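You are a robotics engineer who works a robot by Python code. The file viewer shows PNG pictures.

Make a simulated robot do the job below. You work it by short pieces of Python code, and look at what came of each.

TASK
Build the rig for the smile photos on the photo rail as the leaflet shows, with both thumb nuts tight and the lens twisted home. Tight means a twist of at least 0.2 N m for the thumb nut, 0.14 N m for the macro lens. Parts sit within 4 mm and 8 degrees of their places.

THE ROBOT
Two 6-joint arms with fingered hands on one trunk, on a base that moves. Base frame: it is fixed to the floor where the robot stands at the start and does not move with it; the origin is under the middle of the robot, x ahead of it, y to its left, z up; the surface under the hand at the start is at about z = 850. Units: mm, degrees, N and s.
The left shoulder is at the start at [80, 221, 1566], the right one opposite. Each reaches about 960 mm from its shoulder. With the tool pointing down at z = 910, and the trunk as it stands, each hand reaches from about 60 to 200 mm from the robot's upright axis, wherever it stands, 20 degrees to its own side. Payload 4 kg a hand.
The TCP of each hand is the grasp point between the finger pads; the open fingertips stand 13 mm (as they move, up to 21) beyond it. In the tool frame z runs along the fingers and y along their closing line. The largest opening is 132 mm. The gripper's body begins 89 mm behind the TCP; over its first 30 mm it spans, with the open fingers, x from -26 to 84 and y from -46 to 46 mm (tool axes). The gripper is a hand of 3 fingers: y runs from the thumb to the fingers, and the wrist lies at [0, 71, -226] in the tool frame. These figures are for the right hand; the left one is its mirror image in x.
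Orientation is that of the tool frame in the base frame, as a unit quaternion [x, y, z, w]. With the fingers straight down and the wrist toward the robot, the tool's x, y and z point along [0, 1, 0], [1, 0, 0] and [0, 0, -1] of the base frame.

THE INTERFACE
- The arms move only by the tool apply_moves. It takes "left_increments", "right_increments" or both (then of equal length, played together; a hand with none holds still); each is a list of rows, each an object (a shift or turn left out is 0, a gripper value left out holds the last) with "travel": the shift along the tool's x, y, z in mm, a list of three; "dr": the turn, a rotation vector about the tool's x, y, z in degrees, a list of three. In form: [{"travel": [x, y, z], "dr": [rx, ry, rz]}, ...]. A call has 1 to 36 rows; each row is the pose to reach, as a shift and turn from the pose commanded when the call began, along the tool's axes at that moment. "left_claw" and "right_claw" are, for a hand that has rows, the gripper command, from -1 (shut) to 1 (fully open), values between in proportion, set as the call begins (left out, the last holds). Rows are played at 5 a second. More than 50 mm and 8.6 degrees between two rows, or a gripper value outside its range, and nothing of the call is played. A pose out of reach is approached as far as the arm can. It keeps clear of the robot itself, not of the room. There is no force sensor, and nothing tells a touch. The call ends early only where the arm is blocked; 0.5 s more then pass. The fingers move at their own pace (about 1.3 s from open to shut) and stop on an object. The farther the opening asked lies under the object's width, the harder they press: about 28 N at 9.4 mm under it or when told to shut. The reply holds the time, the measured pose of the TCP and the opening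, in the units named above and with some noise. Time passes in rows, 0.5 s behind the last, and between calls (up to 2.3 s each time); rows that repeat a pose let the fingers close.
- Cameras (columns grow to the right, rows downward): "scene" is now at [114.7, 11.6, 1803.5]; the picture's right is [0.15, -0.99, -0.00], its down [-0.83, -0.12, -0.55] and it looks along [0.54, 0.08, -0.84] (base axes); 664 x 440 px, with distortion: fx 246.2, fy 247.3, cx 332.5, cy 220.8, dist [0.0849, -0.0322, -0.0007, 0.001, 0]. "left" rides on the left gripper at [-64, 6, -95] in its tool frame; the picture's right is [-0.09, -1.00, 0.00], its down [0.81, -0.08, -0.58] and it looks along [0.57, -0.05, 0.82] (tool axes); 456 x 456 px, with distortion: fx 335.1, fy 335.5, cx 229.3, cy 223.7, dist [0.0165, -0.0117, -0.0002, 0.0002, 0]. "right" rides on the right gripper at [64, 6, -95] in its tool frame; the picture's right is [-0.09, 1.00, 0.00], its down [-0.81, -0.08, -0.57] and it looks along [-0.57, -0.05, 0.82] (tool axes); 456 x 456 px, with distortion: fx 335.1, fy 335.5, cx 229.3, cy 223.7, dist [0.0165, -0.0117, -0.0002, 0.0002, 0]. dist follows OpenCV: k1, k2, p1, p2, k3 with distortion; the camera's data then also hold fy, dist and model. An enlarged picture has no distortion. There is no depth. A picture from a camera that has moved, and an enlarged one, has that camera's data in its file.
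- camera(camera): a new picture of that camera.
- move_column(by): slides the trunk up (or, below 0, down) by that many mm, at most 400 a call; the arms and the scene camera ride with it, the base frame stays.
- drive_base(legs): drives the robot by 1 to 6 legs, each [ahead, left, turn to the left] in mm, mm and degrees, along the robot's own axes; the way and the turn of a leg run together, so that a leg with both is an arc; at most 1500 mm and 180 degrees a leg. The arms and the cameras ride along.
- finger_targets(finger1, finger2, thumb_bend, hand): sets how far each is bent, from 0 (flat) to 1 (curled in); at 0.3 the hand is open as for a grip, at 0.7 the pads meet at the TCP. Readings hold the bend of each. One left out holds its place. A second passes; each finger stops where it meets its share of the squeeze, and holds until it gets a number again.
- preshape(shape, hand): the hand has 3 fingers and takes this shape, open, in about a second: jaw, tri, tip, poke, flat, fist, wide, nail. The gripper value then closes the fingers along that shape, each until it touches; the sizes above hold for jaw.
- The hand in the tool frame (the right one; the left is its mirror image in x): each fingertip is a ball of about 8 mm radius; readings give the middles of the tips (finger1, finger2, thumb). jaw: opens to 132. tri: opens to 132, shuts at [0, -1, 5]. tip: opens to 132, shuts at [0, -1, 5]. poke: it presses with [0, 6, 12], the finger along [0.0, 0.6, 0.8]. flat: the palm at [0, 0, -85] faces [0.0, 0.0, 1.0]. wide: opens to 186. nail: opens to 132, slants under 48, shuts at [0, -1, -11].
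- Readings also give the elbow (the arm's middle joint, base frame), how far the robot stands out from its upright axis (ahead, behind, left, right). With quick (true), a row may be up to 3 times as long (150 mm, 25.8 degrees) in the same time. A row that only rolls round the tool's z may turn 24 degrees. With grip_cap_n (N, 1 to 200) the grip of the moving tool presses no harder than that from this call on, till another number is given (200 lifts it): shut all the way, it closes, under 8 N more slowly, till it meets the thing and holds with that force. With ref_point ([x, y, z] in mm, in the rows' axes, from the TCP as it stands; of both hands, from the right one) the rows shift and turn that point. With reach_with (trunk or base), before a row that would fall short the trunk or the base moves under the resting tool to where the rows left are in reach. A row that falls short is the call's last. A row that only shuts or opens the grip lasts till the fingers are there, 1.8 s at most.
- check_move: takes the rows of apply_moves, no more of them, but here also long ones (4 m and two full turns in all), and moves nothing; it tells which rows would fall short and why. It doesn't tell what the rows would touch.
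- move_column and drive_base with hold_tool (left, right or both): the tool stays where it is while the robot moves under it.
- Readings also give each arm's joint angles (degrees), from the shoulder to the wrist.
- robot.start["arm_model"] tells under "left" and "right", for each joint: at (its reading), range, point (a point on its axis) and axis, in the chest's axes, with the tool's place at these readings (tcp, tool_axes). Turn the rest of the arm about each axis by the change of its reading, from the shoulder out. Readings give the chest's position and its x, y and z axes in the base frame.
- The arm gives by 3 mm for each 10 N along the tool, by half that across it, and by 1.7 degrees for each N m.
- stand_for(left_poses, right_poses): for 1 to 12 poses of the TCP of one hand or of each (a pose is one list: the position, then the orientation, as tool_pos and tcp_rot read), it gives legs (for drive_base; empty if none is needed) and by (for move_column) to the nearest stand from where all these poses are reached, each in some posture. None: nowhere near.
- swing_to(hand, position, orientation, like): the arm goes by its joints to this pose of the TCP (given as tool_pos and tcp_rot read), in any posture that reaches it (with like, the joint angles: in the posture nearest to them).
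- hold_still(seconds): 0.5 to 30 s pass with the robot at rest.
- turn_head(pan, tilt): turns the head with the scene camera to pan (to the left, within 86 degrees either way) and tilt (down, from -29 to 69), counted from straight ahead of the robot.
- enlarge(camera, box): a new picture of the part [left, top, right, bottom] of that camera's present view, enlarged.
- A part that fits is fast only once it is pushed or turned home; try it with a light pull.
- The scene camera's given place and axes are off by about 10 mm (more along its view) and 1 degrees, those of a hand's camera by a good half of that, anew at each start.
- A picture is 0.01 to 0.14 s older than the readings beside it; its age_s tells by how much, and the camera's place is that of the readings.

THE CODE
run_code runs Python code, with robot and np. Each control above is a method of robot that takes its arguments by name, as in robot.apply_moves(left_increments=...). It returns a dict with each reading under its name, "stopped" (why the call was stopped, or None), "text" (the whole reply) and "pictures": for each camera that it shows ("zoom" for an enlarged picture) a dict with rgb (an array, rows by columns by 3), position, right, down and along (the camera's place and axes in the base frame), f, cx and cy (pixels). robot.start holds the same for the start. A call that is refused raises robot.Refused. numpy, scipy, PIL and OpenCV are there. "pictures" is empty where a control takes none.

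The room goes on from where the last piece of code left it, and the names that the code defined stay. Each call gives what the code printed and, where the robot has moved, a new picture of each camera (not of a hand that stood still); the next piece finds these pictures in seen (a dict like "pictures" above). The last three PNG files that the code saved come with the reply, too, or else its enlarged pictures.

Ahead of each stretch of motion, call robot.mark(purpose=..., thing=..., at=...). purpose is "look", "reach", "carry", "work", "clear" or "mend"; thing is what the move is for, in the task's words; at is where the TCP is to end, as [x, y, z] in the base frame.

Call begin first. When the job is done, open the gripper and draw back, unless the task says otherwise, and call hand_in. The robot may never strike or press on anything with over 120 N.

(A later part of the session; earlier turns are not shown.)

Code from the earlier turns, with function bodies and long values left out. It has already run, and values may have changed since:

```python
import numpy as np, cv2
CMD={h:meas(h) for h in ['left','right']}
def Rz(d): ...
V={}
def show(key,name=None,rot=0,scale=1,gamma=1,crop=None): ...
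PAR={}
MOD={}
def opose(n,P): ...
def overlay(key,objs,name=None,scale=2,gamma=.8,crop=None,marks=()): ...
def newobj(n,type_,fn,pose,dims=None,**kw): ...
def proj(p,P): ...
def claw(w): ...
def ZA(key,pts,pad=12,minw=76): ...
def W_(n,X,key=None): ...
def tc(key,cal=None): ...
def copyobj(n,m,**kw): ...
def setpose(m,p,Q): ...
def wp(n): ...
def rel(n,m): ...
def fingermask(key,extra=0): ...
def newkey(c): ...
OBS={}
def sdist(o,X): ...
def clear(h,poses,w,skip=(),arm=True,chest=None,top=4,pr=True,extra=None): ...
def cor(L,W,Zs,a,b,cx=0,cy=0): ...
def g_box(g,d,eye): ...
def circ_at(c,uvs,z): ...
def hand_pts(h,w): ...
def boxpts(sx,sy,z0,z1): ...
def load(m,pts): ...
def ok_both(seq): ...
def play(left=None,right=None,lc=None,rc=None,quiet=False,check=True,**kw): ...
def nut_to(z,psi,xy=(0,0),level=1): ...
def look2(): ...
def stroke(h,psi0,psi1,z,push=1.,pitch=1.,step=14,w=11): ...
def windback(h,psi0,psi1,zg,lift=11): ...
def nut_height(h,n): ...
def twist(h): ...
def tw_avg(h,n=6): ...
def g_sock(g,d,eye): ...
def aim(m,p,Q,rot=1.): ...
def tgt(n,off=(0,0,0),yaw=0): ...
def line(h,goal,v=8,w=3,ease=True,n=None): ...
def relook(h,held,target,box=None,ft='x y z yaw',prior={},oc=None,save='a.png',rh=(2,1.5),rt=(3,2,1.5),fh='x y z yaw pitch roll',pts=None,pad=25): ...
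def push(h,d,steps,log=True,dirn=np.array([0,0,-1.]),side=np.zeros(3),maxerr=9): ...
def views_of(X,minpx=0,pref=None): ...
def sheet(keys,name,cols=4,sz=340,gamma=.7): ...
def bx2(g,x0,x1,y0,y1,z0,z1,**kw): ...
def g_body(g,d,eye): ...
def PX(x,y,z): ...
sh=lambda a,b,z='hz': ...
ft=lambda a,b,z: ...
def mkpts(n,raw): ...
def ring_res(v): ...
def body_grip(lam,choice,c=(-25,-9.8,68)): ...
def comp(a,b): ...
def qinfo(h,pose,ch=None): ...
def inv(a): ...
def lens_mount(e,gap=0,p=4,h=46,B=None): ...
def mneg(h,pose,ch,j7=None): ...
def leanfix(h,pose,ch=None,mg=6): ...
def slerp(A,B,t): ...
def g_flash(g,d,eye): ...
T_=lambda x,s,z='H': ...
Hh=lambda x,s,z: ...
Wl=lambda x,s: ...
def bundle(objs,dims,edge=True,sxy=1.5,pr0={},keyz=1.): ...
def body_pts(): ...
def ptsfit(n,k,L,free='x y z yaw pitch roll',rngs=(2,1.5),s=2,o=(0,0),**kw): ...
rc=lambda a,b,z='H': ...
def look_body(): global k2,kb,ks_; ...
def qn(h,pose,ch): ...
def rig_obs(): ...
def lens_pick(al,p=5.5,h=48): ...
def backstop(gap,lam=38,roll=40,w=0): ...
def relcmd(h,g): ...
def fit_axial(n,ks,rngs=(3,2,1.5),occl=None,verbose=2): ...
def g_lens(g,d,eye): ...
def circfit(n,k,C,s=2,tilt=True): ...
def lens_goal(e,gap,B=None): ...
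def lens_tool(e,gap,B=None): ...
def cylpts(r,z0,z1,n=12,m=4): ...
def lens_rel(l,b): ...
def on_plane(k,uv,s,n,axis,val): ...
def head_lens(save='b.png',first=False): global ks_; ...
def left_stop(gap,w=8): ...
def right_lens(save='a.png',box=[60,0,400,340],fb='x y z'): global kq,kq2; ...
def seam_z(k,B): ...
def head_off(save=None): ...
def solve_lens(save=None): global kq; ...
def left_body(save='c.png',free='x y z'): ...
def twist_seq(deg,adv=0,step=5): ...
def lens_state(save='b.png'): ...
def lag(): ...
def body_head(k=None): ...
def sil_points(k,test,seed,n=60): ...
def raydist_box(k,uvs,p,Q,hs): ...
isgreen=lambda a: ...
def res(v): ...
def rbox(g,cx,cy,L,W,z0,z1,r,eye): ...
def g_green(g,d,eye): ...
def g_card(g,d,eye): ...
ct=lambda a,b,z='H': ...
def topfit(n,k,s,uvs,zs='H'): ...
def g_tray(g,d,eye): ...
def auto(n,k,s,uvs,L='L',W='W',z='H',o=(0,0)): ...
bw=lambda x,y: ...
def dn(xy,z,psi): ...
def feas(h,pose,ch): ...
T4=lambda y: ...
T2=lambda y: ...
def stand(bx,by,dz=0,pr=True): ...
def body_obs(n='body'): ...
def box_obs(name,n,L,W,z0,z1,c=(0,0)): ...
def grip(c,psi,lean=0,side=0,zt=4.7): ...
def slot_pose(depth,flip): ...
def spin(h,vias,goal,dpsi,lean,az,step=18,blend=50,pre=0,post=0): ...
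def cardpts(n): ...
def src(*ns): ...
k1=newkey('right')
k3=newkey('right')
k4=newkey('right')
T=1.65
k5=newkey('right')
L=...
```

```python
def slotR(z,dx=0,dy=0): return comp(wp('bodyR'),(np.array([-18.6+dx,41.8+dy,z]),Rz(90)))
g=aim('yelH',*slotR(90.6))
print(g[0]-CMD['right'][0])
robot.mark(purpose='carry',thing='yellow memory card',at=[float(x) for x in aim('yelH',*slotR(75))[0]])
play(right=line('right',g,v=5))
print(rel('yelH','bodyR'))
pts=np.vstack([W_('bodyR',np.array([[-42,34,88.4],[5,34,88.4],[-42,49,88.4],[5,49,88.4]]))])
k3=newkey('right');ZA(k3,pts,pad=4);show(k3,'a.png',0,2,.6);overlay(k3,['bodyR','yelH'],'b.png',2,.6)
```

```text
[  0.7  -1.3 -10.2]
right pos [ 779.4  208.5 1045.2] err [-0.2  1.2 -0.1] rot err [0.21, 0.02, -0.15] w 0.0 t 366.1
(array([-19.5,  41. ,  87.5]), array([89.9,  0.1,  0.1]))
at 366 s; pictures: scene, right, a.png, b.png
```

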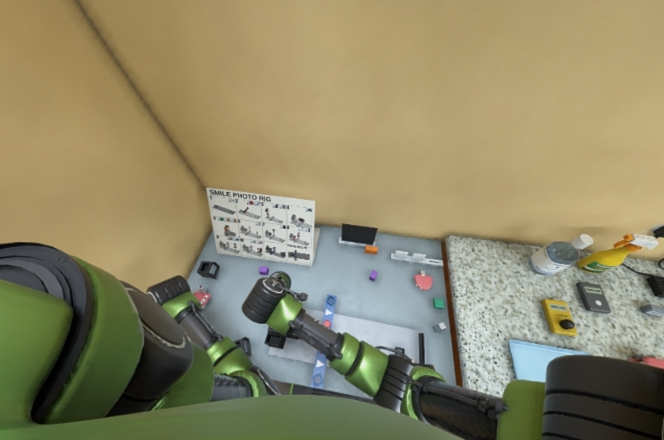

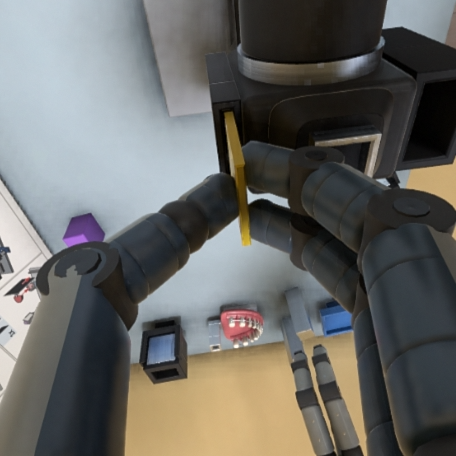

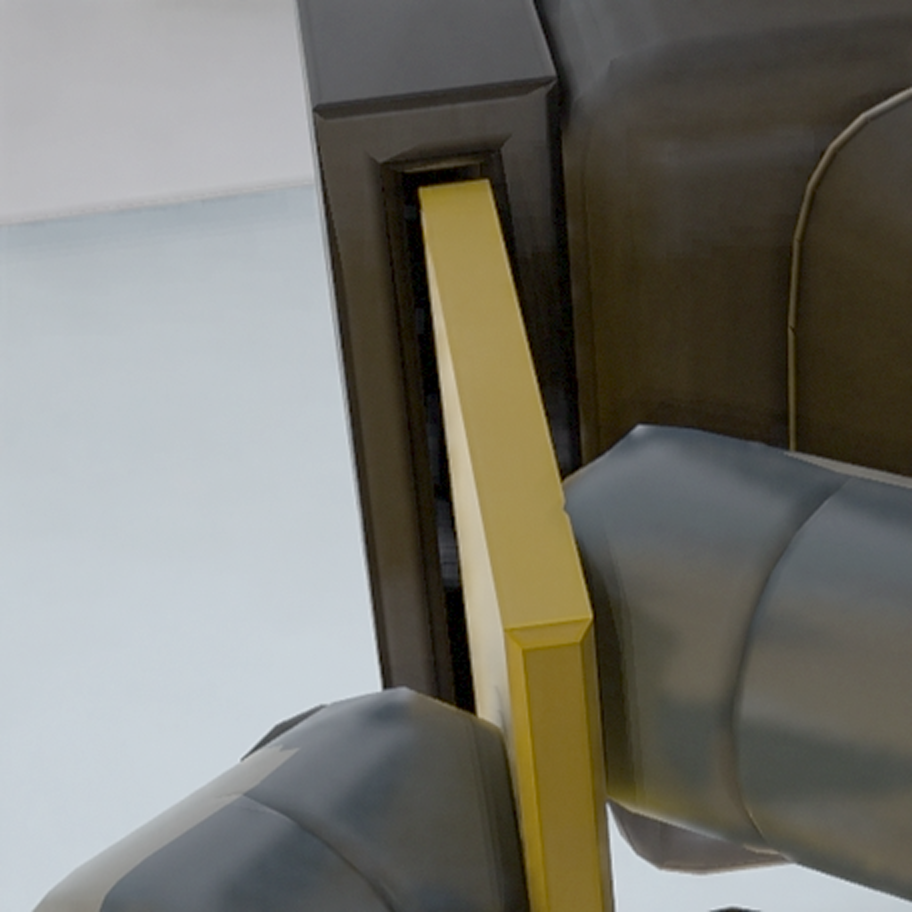

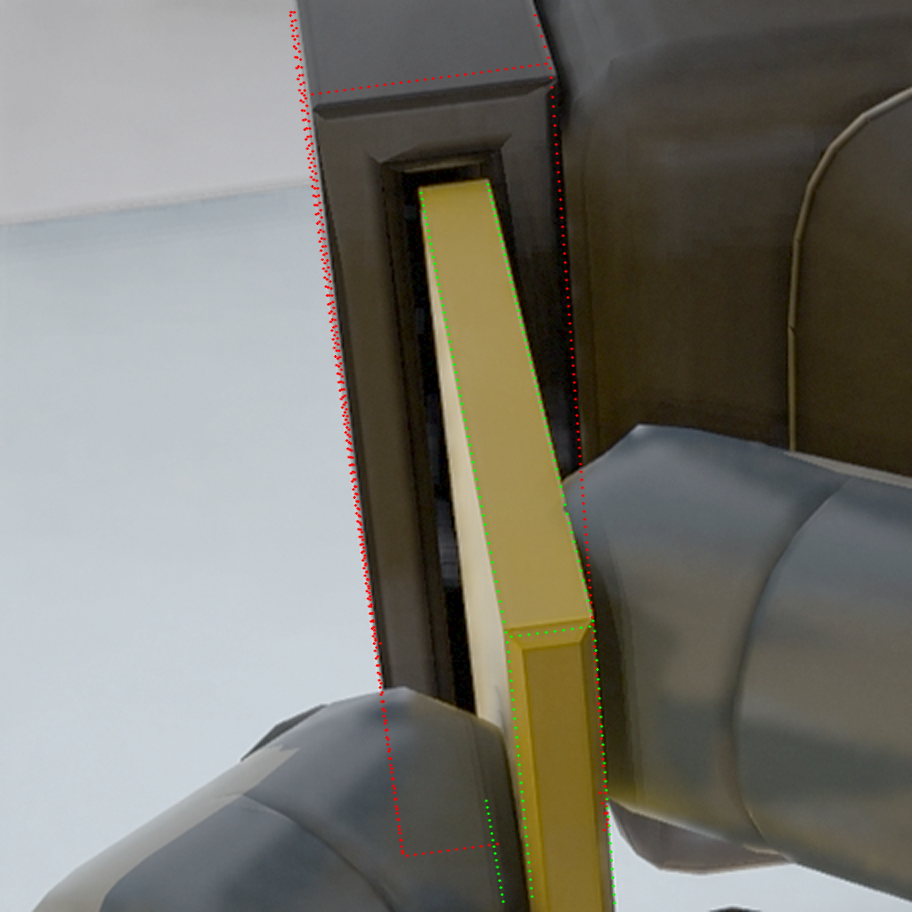

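```python
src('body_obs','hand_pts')
body_obs('bodyR');print([k for k in OBS])
for z in (80,77,75,73,71):
    g=aim('yelH',*slotR(z,-0.3,0))
    for w in (2,11,16):
        print(z,w,end=' ');clear('right',[g],w,arm=False,top=2)
```

```text
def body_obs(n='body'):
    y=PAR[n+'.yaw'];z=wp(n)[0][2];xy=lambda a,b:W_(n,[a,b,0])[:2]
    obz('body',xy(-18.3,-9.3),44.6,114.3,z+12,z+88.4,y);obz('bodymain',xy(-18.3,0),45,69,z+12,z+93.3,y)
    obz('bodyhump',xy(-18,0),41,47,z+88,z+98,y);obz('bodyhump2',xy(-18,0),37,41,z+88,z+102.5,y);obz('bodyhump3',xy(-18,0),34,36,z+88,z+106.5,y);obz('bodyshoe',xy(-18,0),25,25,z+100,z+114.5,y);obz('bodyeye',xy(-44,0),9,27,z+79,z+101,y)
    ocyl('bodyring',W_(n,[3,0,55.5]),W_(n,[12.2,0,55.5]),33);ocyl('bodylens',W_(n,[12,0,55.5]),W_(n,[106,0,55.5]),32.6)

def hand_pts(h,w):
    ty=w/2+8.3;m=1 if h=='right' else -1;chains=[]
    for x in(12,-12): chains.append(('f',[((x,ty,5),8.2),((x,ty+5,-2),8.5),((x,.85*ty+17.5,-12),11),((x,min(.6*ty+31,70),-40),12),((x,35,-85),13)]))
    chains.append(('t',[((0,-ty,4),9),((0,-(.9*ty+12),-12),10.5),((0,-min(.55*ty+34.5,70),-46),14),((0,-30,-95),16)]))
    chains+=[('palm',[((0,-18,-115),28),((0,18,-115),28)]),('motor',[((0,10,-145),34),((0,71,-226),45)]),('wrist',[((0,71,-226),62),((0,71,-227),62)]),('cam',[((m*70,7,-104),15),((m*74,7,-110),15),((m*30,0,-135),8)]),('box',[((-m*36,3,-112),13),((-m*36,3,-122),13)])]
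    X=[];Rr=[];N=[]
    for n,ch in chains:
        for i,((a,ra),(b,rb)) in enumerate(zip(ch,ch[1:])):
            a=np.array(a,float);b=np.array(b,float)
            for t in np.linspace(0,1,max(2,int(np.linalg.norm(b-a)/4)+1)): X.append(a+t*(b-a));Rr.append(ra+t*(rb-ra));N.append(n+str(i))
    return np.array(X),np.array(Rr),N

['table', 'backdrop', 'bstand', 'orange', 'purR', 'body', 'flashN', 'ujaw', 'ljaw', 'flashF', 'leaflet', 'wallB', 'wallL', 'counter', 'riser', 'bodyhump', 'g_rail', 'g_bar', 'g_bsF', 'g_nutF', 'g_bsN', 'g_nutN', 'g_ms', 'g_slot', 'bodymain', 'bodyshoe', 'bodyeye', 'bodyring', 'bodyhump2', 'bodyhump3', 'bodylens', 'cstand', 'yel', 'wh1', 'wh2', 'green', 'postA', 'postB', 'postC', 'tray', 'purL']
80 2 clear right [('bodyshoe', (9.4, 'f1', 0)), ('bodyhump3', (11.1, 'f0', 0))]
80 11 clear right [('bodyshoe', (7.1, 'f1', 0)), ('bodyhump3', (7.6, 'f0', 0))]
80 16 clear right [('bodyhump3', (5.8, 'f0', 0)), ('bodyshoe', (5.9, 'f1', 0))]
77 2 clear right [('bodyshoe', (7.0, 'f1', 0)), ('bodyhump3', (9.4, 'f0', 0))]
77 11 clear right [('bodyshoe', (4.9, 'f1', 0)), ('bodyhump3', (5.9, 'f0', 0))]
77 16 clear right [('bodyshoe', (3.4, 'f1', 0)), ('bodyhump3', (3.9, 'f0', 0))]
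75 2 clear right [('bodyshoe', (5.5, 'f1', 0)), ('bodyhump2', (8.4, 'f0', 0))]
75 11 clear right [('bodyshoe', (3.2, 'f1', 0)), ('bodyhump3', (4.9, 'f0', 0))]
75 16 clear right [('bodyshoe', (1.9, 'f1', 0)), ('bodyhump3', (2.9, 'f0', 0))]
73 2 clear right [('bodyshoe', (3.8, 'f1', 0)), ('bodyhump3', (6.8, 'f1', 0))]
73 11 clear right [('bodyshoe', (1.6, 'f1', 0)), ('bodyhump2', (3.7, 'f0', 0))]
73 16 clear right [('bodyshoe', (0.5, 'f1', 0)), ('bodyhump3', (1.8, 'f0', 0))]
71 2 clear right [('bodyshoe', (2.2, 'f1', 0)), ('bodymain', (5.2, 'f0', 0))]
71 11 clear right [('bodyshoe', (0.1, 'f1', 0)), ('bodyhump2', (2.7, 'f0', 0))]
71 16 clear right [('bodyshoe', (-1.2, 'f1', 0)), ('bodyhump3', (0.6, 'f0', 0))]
at 366 s; pictures: none, as the robot has not moved
```

```python
Qb=wp('bodyR')[1]
side=Qb@np.array([0.5,0.6,0])
p,Q=CMD['right']
rows=[(p+side+[0,0,-1],Q),(p+side+[0,0,-4],Q),(p+side+[0,0,-8],Q),(p+side+[0,0,-11],Q),(p+side+[0,0,-12.5],Q)]
play(right=rows)
print(rel('yelH','bodyR'))
k3=newkey('right');ZA(k3,pts,pad=25);overlay(k3,['bodyR','yelH'],'b.png',2,.6)
```

```text
right pos [ 780.6  207.4 1033.6] err [0.5 0.8 0.8] rot err [0.17, 0.0, -0.12] w 0.0 t 367.3
(array([-18.7,  42.5,  75.9]), array([89.9,  0. ,  0.1]))
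at 367 s; pictures: scene, right, b.png
```

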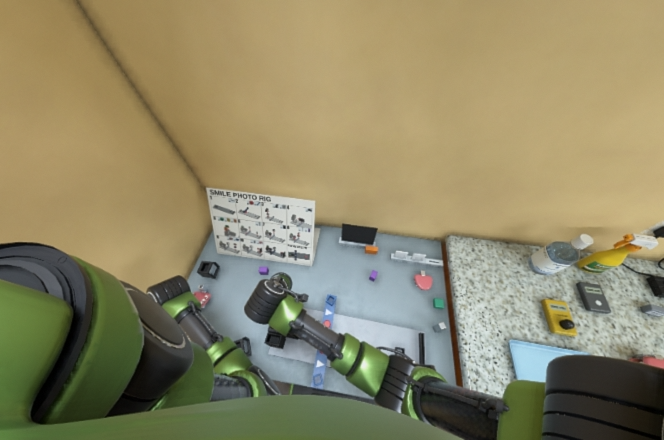

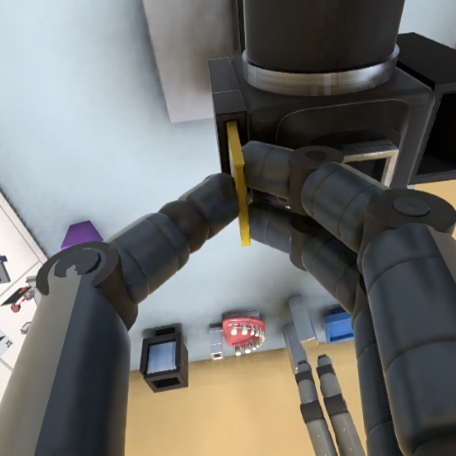

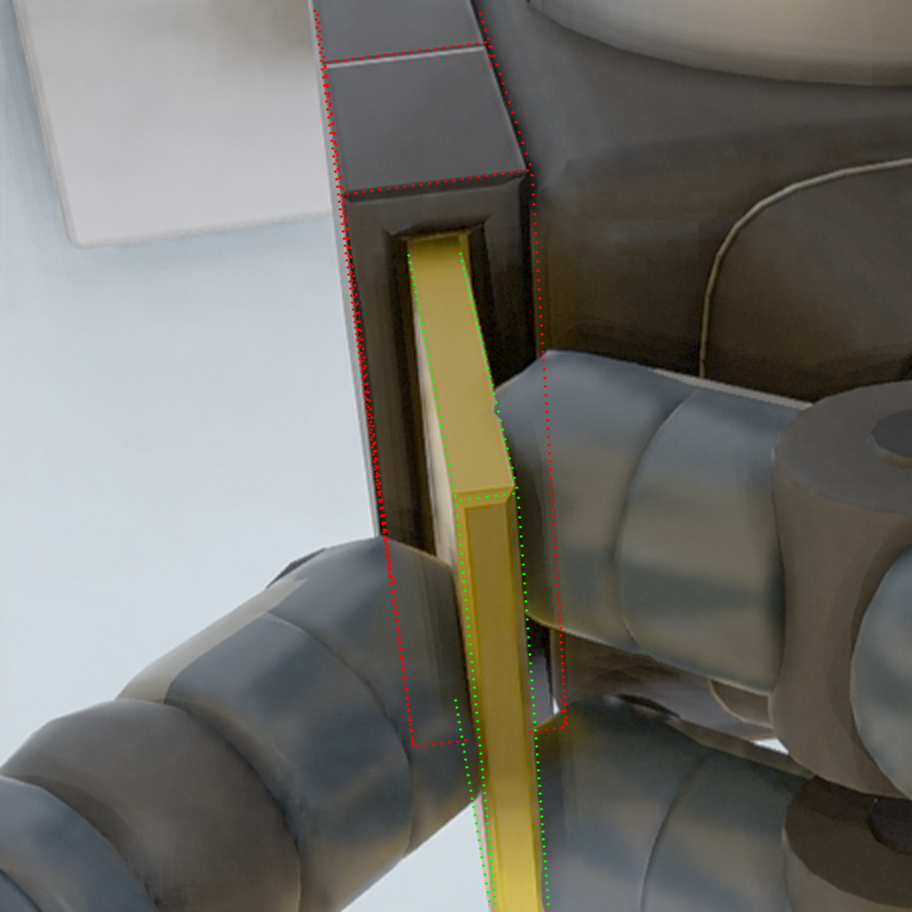

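```python
robot.mark(purpose='clear',thing='yellow memory card',at=[float(x) for x in CMD['right'][0]+[0,0,14]])
p,Q=CMD['right']
play(right=[(p,Q),(p,Q),(p+[0,0,4],Q),(p+[0,0,11],Q),(p+[0,0,14],Q)],rc=claw(11))
copyobj('yel','yelW',hand=None,parent='bodyR');setpose('yelW',np.array([-18.6,41.8,64.7]),Rz(90))
k3=newkey('right');ZA(k3,pts,pad=35);overlay(k3,['bodyR','yelW'],'b.png',2,.6)
```

```text
right pos [ 780.2  207.1 1046.4] err [ 0.2  0.5 -0.4] rot err [0.16, -0.03, -0.21] w 10.2 t 369.6
at 370 s; pictures: scene, right, b.png
```

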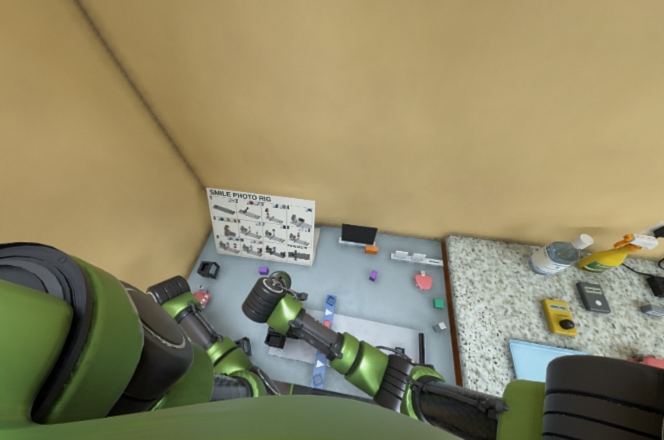

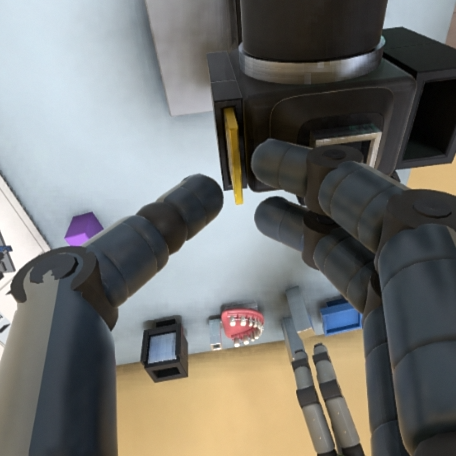

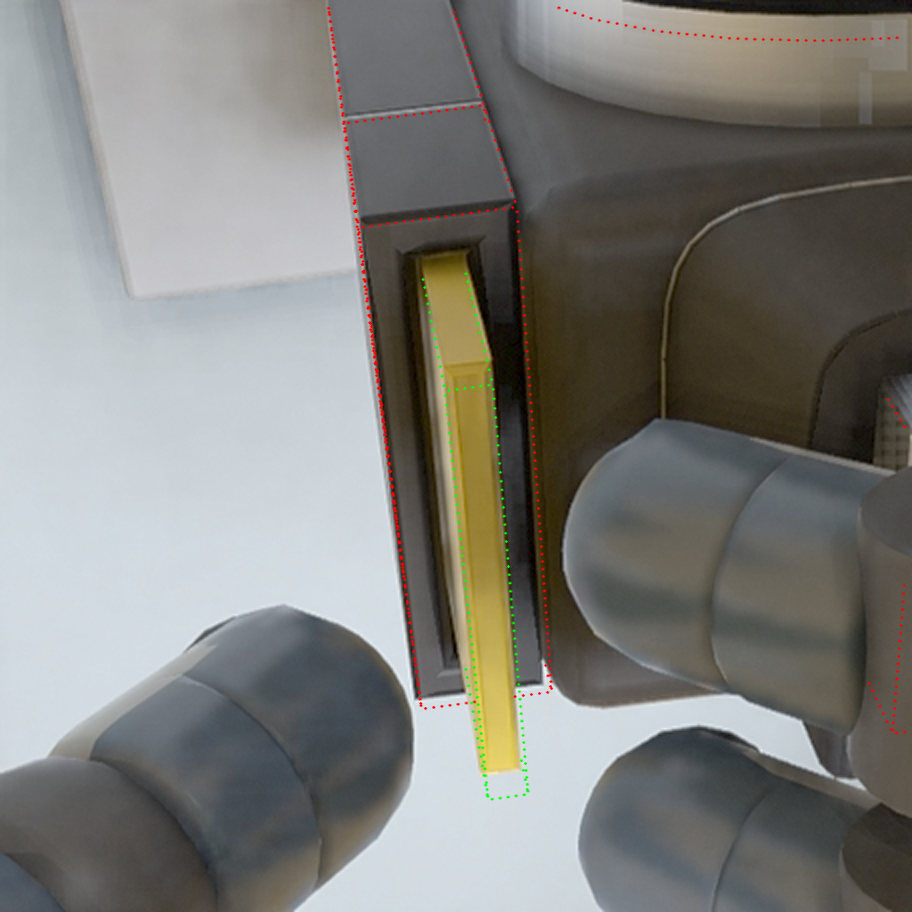

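```python
print({k:round(v,1) for k,v in PAR.items() if 'orange' in k or k.startswith(('org','ora'))})
print([n for n in MOD if 'or' in n or 'back' in n or 'bst' in n])
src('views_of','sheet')
ko=newkey('scene');ZA(ko,np.array([[1039,-190,850],[1039,-60,900],[1000,-130,850],[1090,-130,900]]),pad=5);show(ko,'a.png',0,1.5)
print(list(V.keys()))
```

```text
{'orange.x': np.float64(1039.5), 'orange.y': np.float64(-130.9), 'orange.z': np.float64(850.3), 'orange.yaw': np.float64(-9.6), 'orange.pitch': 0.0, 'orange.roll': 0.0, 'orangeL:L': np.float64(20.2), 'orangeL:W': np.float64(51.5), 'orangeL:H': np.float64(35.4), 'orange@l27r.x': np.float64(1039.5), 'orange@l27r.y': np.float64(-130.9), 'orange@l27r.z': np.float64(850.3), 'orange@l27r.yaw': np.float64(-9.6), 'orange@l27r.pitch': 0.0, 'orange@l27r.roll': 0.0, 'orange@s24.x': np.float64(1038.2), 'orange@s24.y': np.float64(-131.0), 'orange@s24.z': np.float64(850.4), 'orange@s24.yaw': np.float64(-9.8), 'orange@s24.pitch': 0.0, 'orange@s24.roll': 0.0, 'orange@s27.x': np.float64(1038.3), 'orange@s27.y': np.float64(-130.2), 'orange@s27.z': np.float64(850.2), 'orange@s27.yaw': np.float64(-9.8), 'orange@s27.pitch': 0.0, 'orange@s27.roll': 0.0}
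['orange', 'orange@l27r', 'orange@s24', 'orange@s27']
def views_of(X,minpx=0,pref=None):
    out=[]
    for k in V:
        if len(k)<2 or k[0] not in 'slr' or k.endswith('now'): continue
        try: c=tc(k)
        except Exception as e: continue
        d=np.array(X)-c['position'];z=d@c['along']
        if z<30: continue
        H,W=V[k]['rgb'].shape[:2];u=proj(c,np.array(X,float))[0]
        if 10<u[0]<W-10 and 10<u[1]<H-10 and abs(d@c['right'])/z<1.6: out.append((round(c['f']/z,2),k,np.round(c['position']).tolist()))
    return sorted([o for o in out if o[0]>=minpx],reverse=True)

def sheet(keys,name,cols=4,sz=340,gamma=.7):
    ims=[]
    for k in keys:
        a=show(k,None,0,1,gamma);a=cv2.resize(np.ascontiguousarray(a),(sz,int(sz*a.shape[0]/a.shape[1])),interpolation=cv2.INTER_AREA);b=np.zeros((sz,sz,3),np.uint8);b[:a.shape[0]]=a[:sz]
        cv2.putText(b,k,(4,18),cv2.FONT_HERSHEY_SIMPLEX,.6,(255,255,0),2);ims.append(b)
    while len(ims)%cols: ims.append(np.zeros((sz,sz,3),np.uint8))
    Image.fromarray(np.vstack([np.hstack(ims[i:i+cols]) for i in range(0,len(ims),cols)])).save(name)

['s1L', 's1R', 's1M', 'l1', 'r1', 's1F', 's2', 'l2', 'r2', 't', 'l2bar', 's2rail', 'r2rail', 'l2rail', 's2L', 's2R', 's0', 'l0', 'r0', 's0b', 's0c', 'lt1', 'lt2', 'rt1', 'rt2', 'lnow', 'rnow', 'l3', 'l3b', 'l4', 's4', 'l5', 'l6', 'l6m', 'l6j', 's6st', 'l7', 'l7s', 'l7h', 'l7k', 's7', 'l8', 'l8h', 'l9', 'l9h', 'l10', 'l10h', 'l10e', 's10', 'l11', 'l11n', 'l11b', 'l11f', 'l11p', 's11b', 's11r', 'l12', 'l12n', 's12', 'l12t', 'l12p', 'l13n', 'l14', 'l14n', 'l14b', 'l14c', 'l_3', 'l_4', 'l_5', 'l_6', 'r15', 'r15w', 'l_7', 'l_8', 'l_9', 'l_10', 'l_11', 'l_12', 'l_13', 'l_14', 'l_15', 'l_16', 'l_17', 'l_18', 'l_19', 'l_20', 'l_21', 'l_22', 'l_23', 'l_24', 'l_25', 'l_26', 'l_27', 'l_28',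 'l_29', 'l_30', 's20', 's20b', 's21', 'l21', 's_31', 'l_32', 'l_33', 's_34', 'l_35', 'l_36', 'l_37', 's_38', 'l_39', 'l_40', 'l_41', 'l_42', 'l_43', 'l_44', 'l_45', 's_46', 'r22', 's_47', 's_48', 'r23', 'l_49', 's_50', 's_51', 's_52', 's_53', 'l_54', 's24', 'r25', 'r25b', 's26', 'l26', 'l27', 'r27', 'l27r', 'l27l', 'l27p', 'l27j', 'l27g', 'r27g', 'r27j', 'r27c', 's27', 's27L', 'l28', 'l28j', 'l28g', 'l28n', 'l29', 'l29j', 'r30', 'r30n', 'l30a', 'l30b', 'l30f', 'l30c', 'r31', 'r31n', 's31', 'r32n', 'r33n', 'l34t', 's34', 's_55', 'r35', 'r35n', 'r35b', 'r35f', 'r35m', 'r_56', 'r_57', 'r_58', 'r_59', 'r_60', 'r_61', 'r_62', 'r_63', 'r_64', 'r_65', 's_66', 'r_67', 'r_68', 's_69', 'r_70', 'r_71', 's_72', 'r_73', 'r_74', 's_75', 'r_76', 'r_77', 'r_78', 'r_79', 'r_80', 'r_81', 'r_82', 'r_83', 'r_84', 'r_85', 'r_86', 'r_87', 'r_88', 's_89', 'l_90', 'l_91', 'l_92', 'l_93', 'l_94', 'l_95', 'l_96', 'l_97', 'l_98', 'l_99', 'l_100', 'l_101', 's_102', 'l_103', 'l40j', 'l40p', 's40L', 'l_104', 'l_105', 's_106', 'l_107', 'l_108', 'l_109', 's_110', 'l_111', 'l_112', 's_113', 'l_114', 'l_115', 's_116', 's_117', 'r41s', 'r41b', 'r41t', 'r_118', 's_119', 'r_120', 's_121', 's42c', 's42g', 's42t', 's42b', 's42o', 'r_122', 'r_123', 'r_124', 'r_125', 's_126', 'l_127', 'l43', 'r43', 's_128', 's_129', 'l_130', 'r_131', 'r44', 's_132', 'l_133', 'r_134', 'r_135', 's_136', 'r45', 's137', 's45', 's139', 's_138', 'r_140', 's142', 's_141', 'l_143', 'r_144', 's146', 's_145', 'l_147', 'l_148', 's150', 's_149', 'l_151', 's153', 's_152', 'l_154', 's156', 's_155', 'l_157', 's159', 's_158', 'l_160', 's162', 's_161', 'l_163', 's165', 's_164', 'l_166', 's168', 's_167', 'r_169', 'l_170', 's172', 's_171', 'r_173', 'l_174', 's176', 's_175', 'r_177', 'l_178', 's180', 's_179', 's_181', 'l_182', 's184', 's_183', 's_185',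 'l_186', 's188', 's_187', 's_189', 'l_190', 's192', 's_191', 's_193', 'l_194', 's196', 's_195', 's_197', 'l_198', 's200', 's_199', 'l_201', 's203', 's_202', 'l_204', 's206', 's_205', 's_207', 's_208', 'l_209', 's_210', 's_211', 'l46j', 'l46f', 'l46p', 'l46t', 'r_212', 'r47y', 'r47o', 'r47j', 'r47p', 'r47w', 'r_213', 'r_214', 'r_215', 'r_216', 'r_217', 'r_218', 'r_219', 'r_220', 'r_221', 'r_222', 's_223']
at 370 s; pictures: a.png
```

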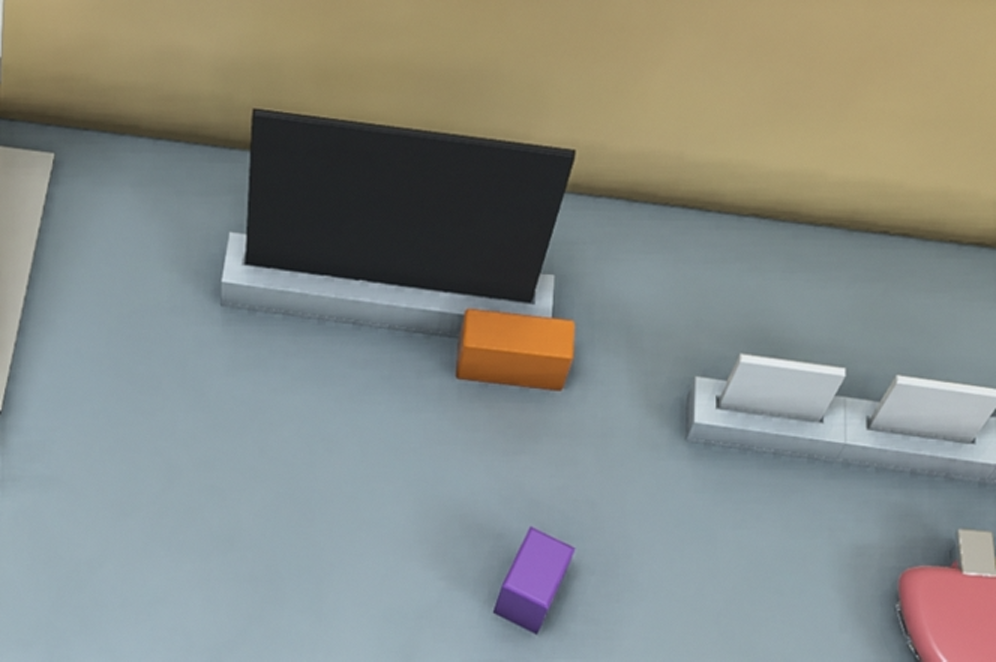

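```python
vs=views_of([1039,-131,868],1.0);print(vs[:30])
sheet(['s1R','s1M','s2R','r47o','s42o','r41b','l27r','s24'],'a.png',4,420,.8)
show('r47o','b.png',0,2,.8)
```

```text
[(np.float64(3.79), 'r15', [504.0, -258.0, 1196.0]), (np.float64(3.67), 'r47o', [955.0, -461.0, 1072.0]), (np.float64(2.73), 'r41b', [906.0, 1.0, 1258.0]), (np.float64(2.59), 'l27r', [929.0, 70.0, 1151.0]), (np.float64(2.58), 'r31', [963.0, -57.0, 973.0]), (np.float64(2.19), 's24', [416.0, 121.0, 1839.0]), (np.float64(1.88), 'r30', [961.0, -61.0, 1038.0]), (np.float64(1.75), 'l29', [999.0, 5.0, 1008.0]), (np.float64(1.52), 's42o', [329.0, 290.0, 1579.0]), (np.float64(1.52), 's42c', [329.0, 290.0, 1579.0]), (np.float64(1.5), 's_121', [329.0, 290.0, 1579.0]), (np.float64(1.48), 'l28', [998.0, 6.0, 1050.0]), (np.float64(1.4), 's31', [586.0, 92.0, 1839.0]), (np.float64(1.39), 's_223', [560.0, 57.0, 1838.0]), (np.float64(1.33), 'r1', [254.0, -342.0, 1177.0]), (np.float64(1.32), 's27', [583.0, 90.0, 1839.0]), (np.float64(1.28), 'r15w', [504.0, -258.0, 1196.0]), (np.float64(1.23), 's_117', [328.0, 290.0, 1839.0]), (np.float64(1.18), 's20b', [418.0, 120.0, 1839.0]), (np.float64(1.03), 's2R', [417.0, 123.0, 1820.0])]
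at 370 s; pictures: a.png, b.png
```

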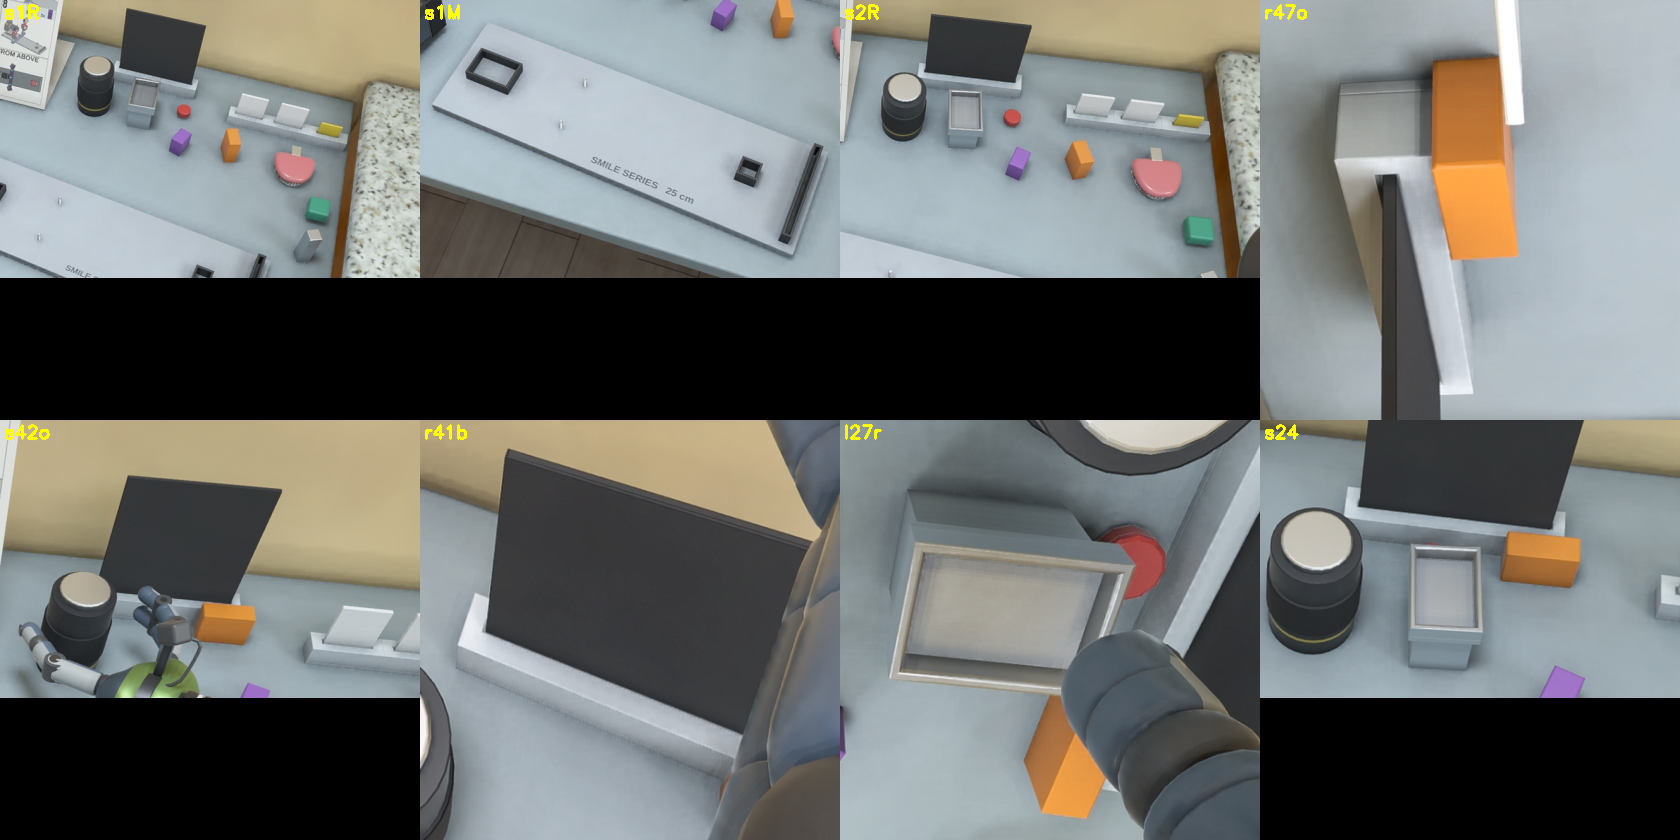

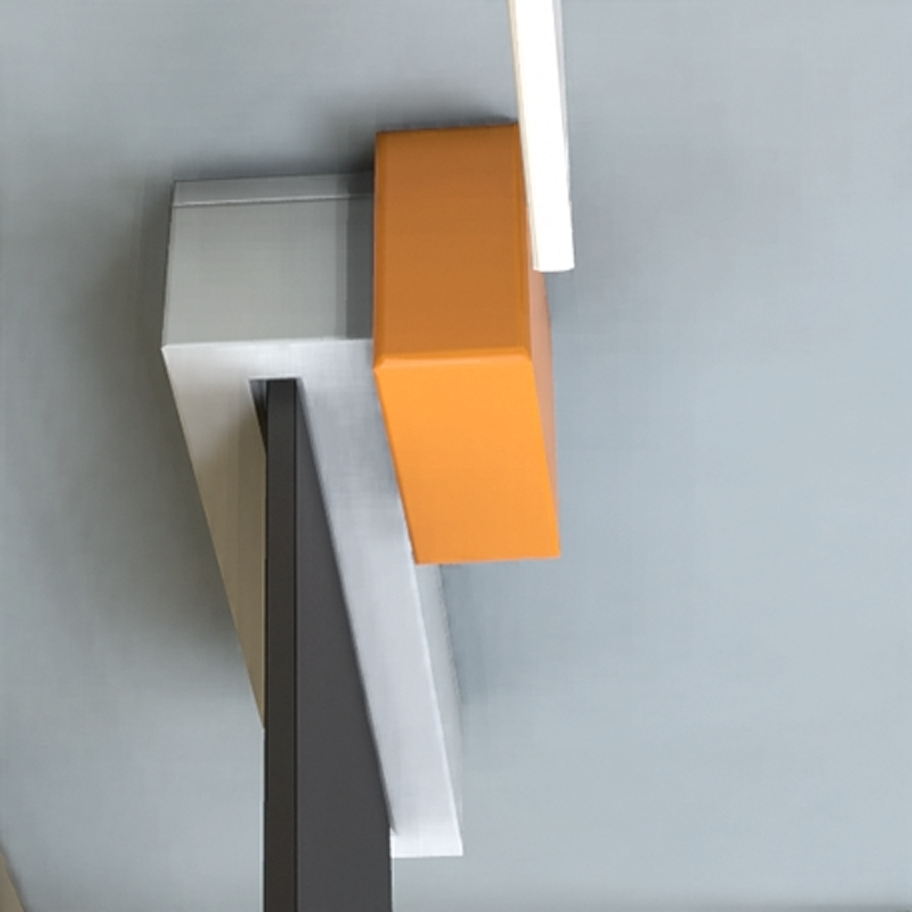

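```python
show('r41b','a.png',0,2,.7);show('s42o','b.png',0,1.5,.7)
print(views_of([1075,-10,877],1.0)[:14]);print(views_of([1075,-75,1019],1.0)[:14])
```

```text
[(np.float64(3.23), 'l27l', [929.0, 70.0, 1151.0]), (np.float64(3.05), 'r47o', [955.0, -461.0, 1072.0]), (np.float64(2.39), 'r44', [641.0, 216.0, 950.0]), (np.float64(2.38), 'r43', [638.0, 216.0, 950.0]), (np.float64(2.37), 'r41b', [906.0, 1.0, 1258.0]), (np.float64(2.33), 'r31', [963.0, -57.0, 973.0]), (np.float64(2.25), 'l28', [998.0, 6.0, 1050.0]), (np.float64(2.17), 's24', [416.0, 121.0, 1839.0]), (np.float64(1.96), 'r_122', [916.0, 8.0, 973.0]), (np.float64(1.82), 'r_123', [917.0, 9.0, 995.0]), (np.float64(1.74), 'r30', [961.0, -61.0, 1038.0]), (np.float64(1.69), 'r_120', [904.0, 1.0, 999.0]), (np.float64(1.5), 's42o', [329.0, 290.0, 1579.0]), (np.float64(1.49), 's_121', [329.0, 290.0, 1579.0])]
[(np.float64(3.37), 'r41b', [906.0, 1.0, 1258.0]), (np.float64(1.7), 's42o', [329.0, 290.0, 1579.0]), (np.float64(1.55), 's31', [586.0, 92.0, 1839.0]), (np.float64(1.54), 's_223', [560.0, 57.0, 1838.0]), (np.float64(1.47), 's27', [583.0, 90.0, 1839.0]), (np.float64(1.36), 'r_124', [917.0, 9.0, 1254.0]), (np.float64(1.35), 's_117', [328.0, 290.0, 1839.0]), (np.float64(1.14), 's2R', [417.0, 123.0, 1820.0])]
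at 370 s; pictures: a.png, b.png
```

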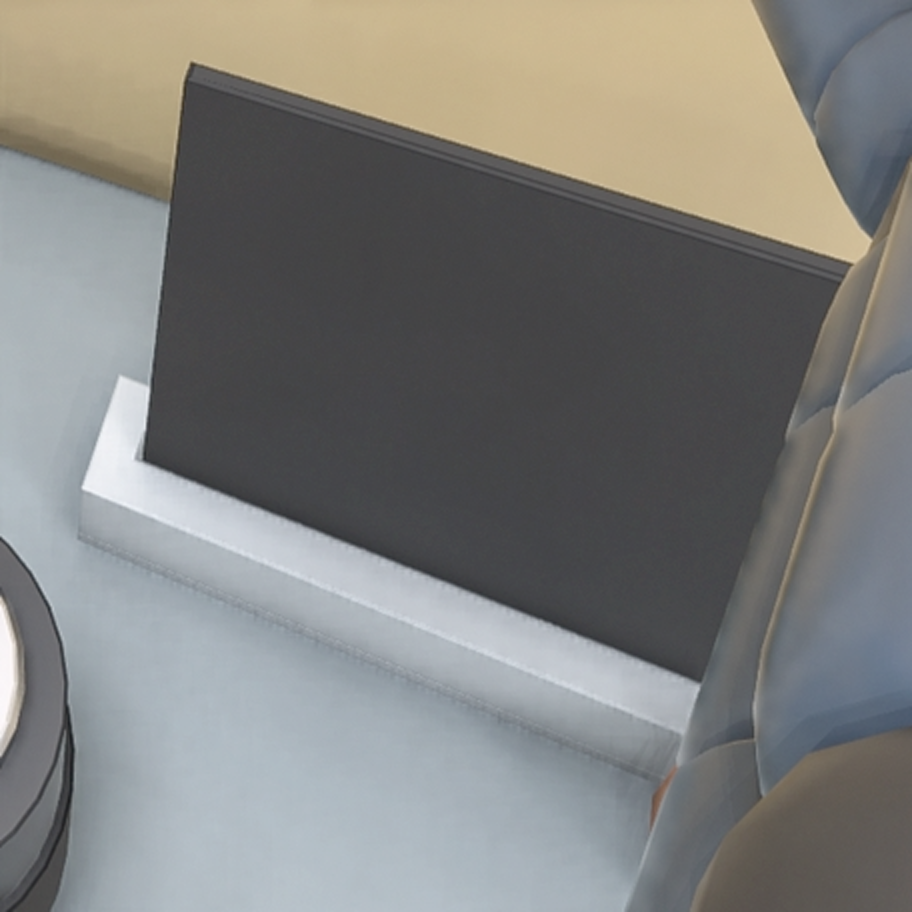

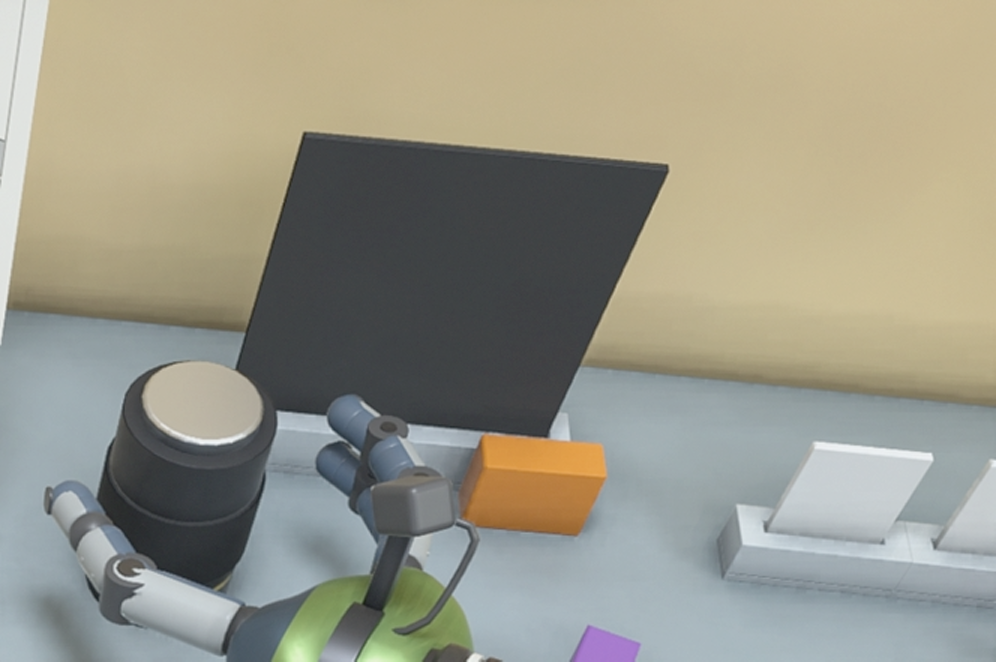

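```python
newobj('bst','bst',g_card,[1070,-72,850.3,-9.7],dict(T=30,W=160,H=27))
raw={'r47o':(2,(0,0),[(ct(1,-1,0),175,181),(ct(1,-1),163,348),(ct(-1,1),463,855)]),
 ko:(1.5,(0,0),[(ct(1,1),229,233),(ct(-1,1),222,281),(ct(1,-1),554,275),(ct(-1,1,0),221,305)]),
 'r41b':(2,(0,0),[(ct(1,1),119,376),(ct(-1,1),82,488),(ct(-1,1,0),78,537)]),
 's42o':(1.5,(0,0),[(ct(1,-1),567,414)])}
bundle({'bst':raw},['T','W','H'],edge=False)
newobj('bd','bd',g_card,[1070,-72,853.3,-9.7],dict(T=4,W=140,H=165))
raw={ko:(1.5,(0,0),[(ct(1,1),254,109),(ct(1,-1),575,150)]),'r41b':(2,(0,0),[(ct(1,1),192,62),(ct(-1,1),185,77)]),'s42o':(1.5,(0,0),[(ct(1,1),306,132),(ct(1,-1),668,165)])}
bundle({'bd':raw},['T','W','H'],edge=False,pr0={'bd:T':.5})
copyobj('orange','org47')
cc=lambda a,b,z='H':PX('%d*L/2'%a,'%d*W/2'%b,z)
ptsfit('org47','r47o',[(cc(1,-1,0),376,131),(cc(1,-1),373,364),(cc(-1,-1),532,359),(cc(1,1),416,564),(cc(-1,1),561,557)],free='x y z yaw',prior={'org47.z':1},verbose=2)
print(rel('org47','bst@r47o'))
overlay('r47o',['org47','bst@r47o','bd'],'a.png',2);overlay('r41b',['bst@r41b','bd@r41b'],'b.png',2)
```

```text
{'T': 28.5, 'W': 160.0, 'H': 25.2}
bst [1075.5  -74.7  850.3  -12.3]
   bst@r47o [1073.9  -76.3  849.3  -11.4] max pt err 1.3
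   bst@s_223 [1075.2  -72.9  850.1  -11.7] max pt err 1.9
   bst@r41b [1076.7  -74.7  850.4  -12.4] max pt err 1.6
   bst@s42o [1076.1  -73.3  850.2  -12.2] max pt err 1.0
{'T': 3.4, 'W': 139.4, 'H': 162.0}
bd [1073.1  -72.7  853.3  -12.4]
   bd@s_223 [1072.   -71.8  853.   -11.9] max pt err 2.0
   bd@r41b [1073.9  -73.   853.6  -12.6] max pt err 0.3
   bd@s42o [1073.   -73.2  853.4  -12.1] max pt err 1.4
org47.x=1038.05(0.11)  org47.y=-130.78(0.42)  org47.z=846.65(0.26)  org47.yaw=-9.64(0.07)
(array([-24.4, -60.5,  -2.7]), array([1.7, 0. , 0. ]))
at 370 s; pictures: a.png, b.png
```

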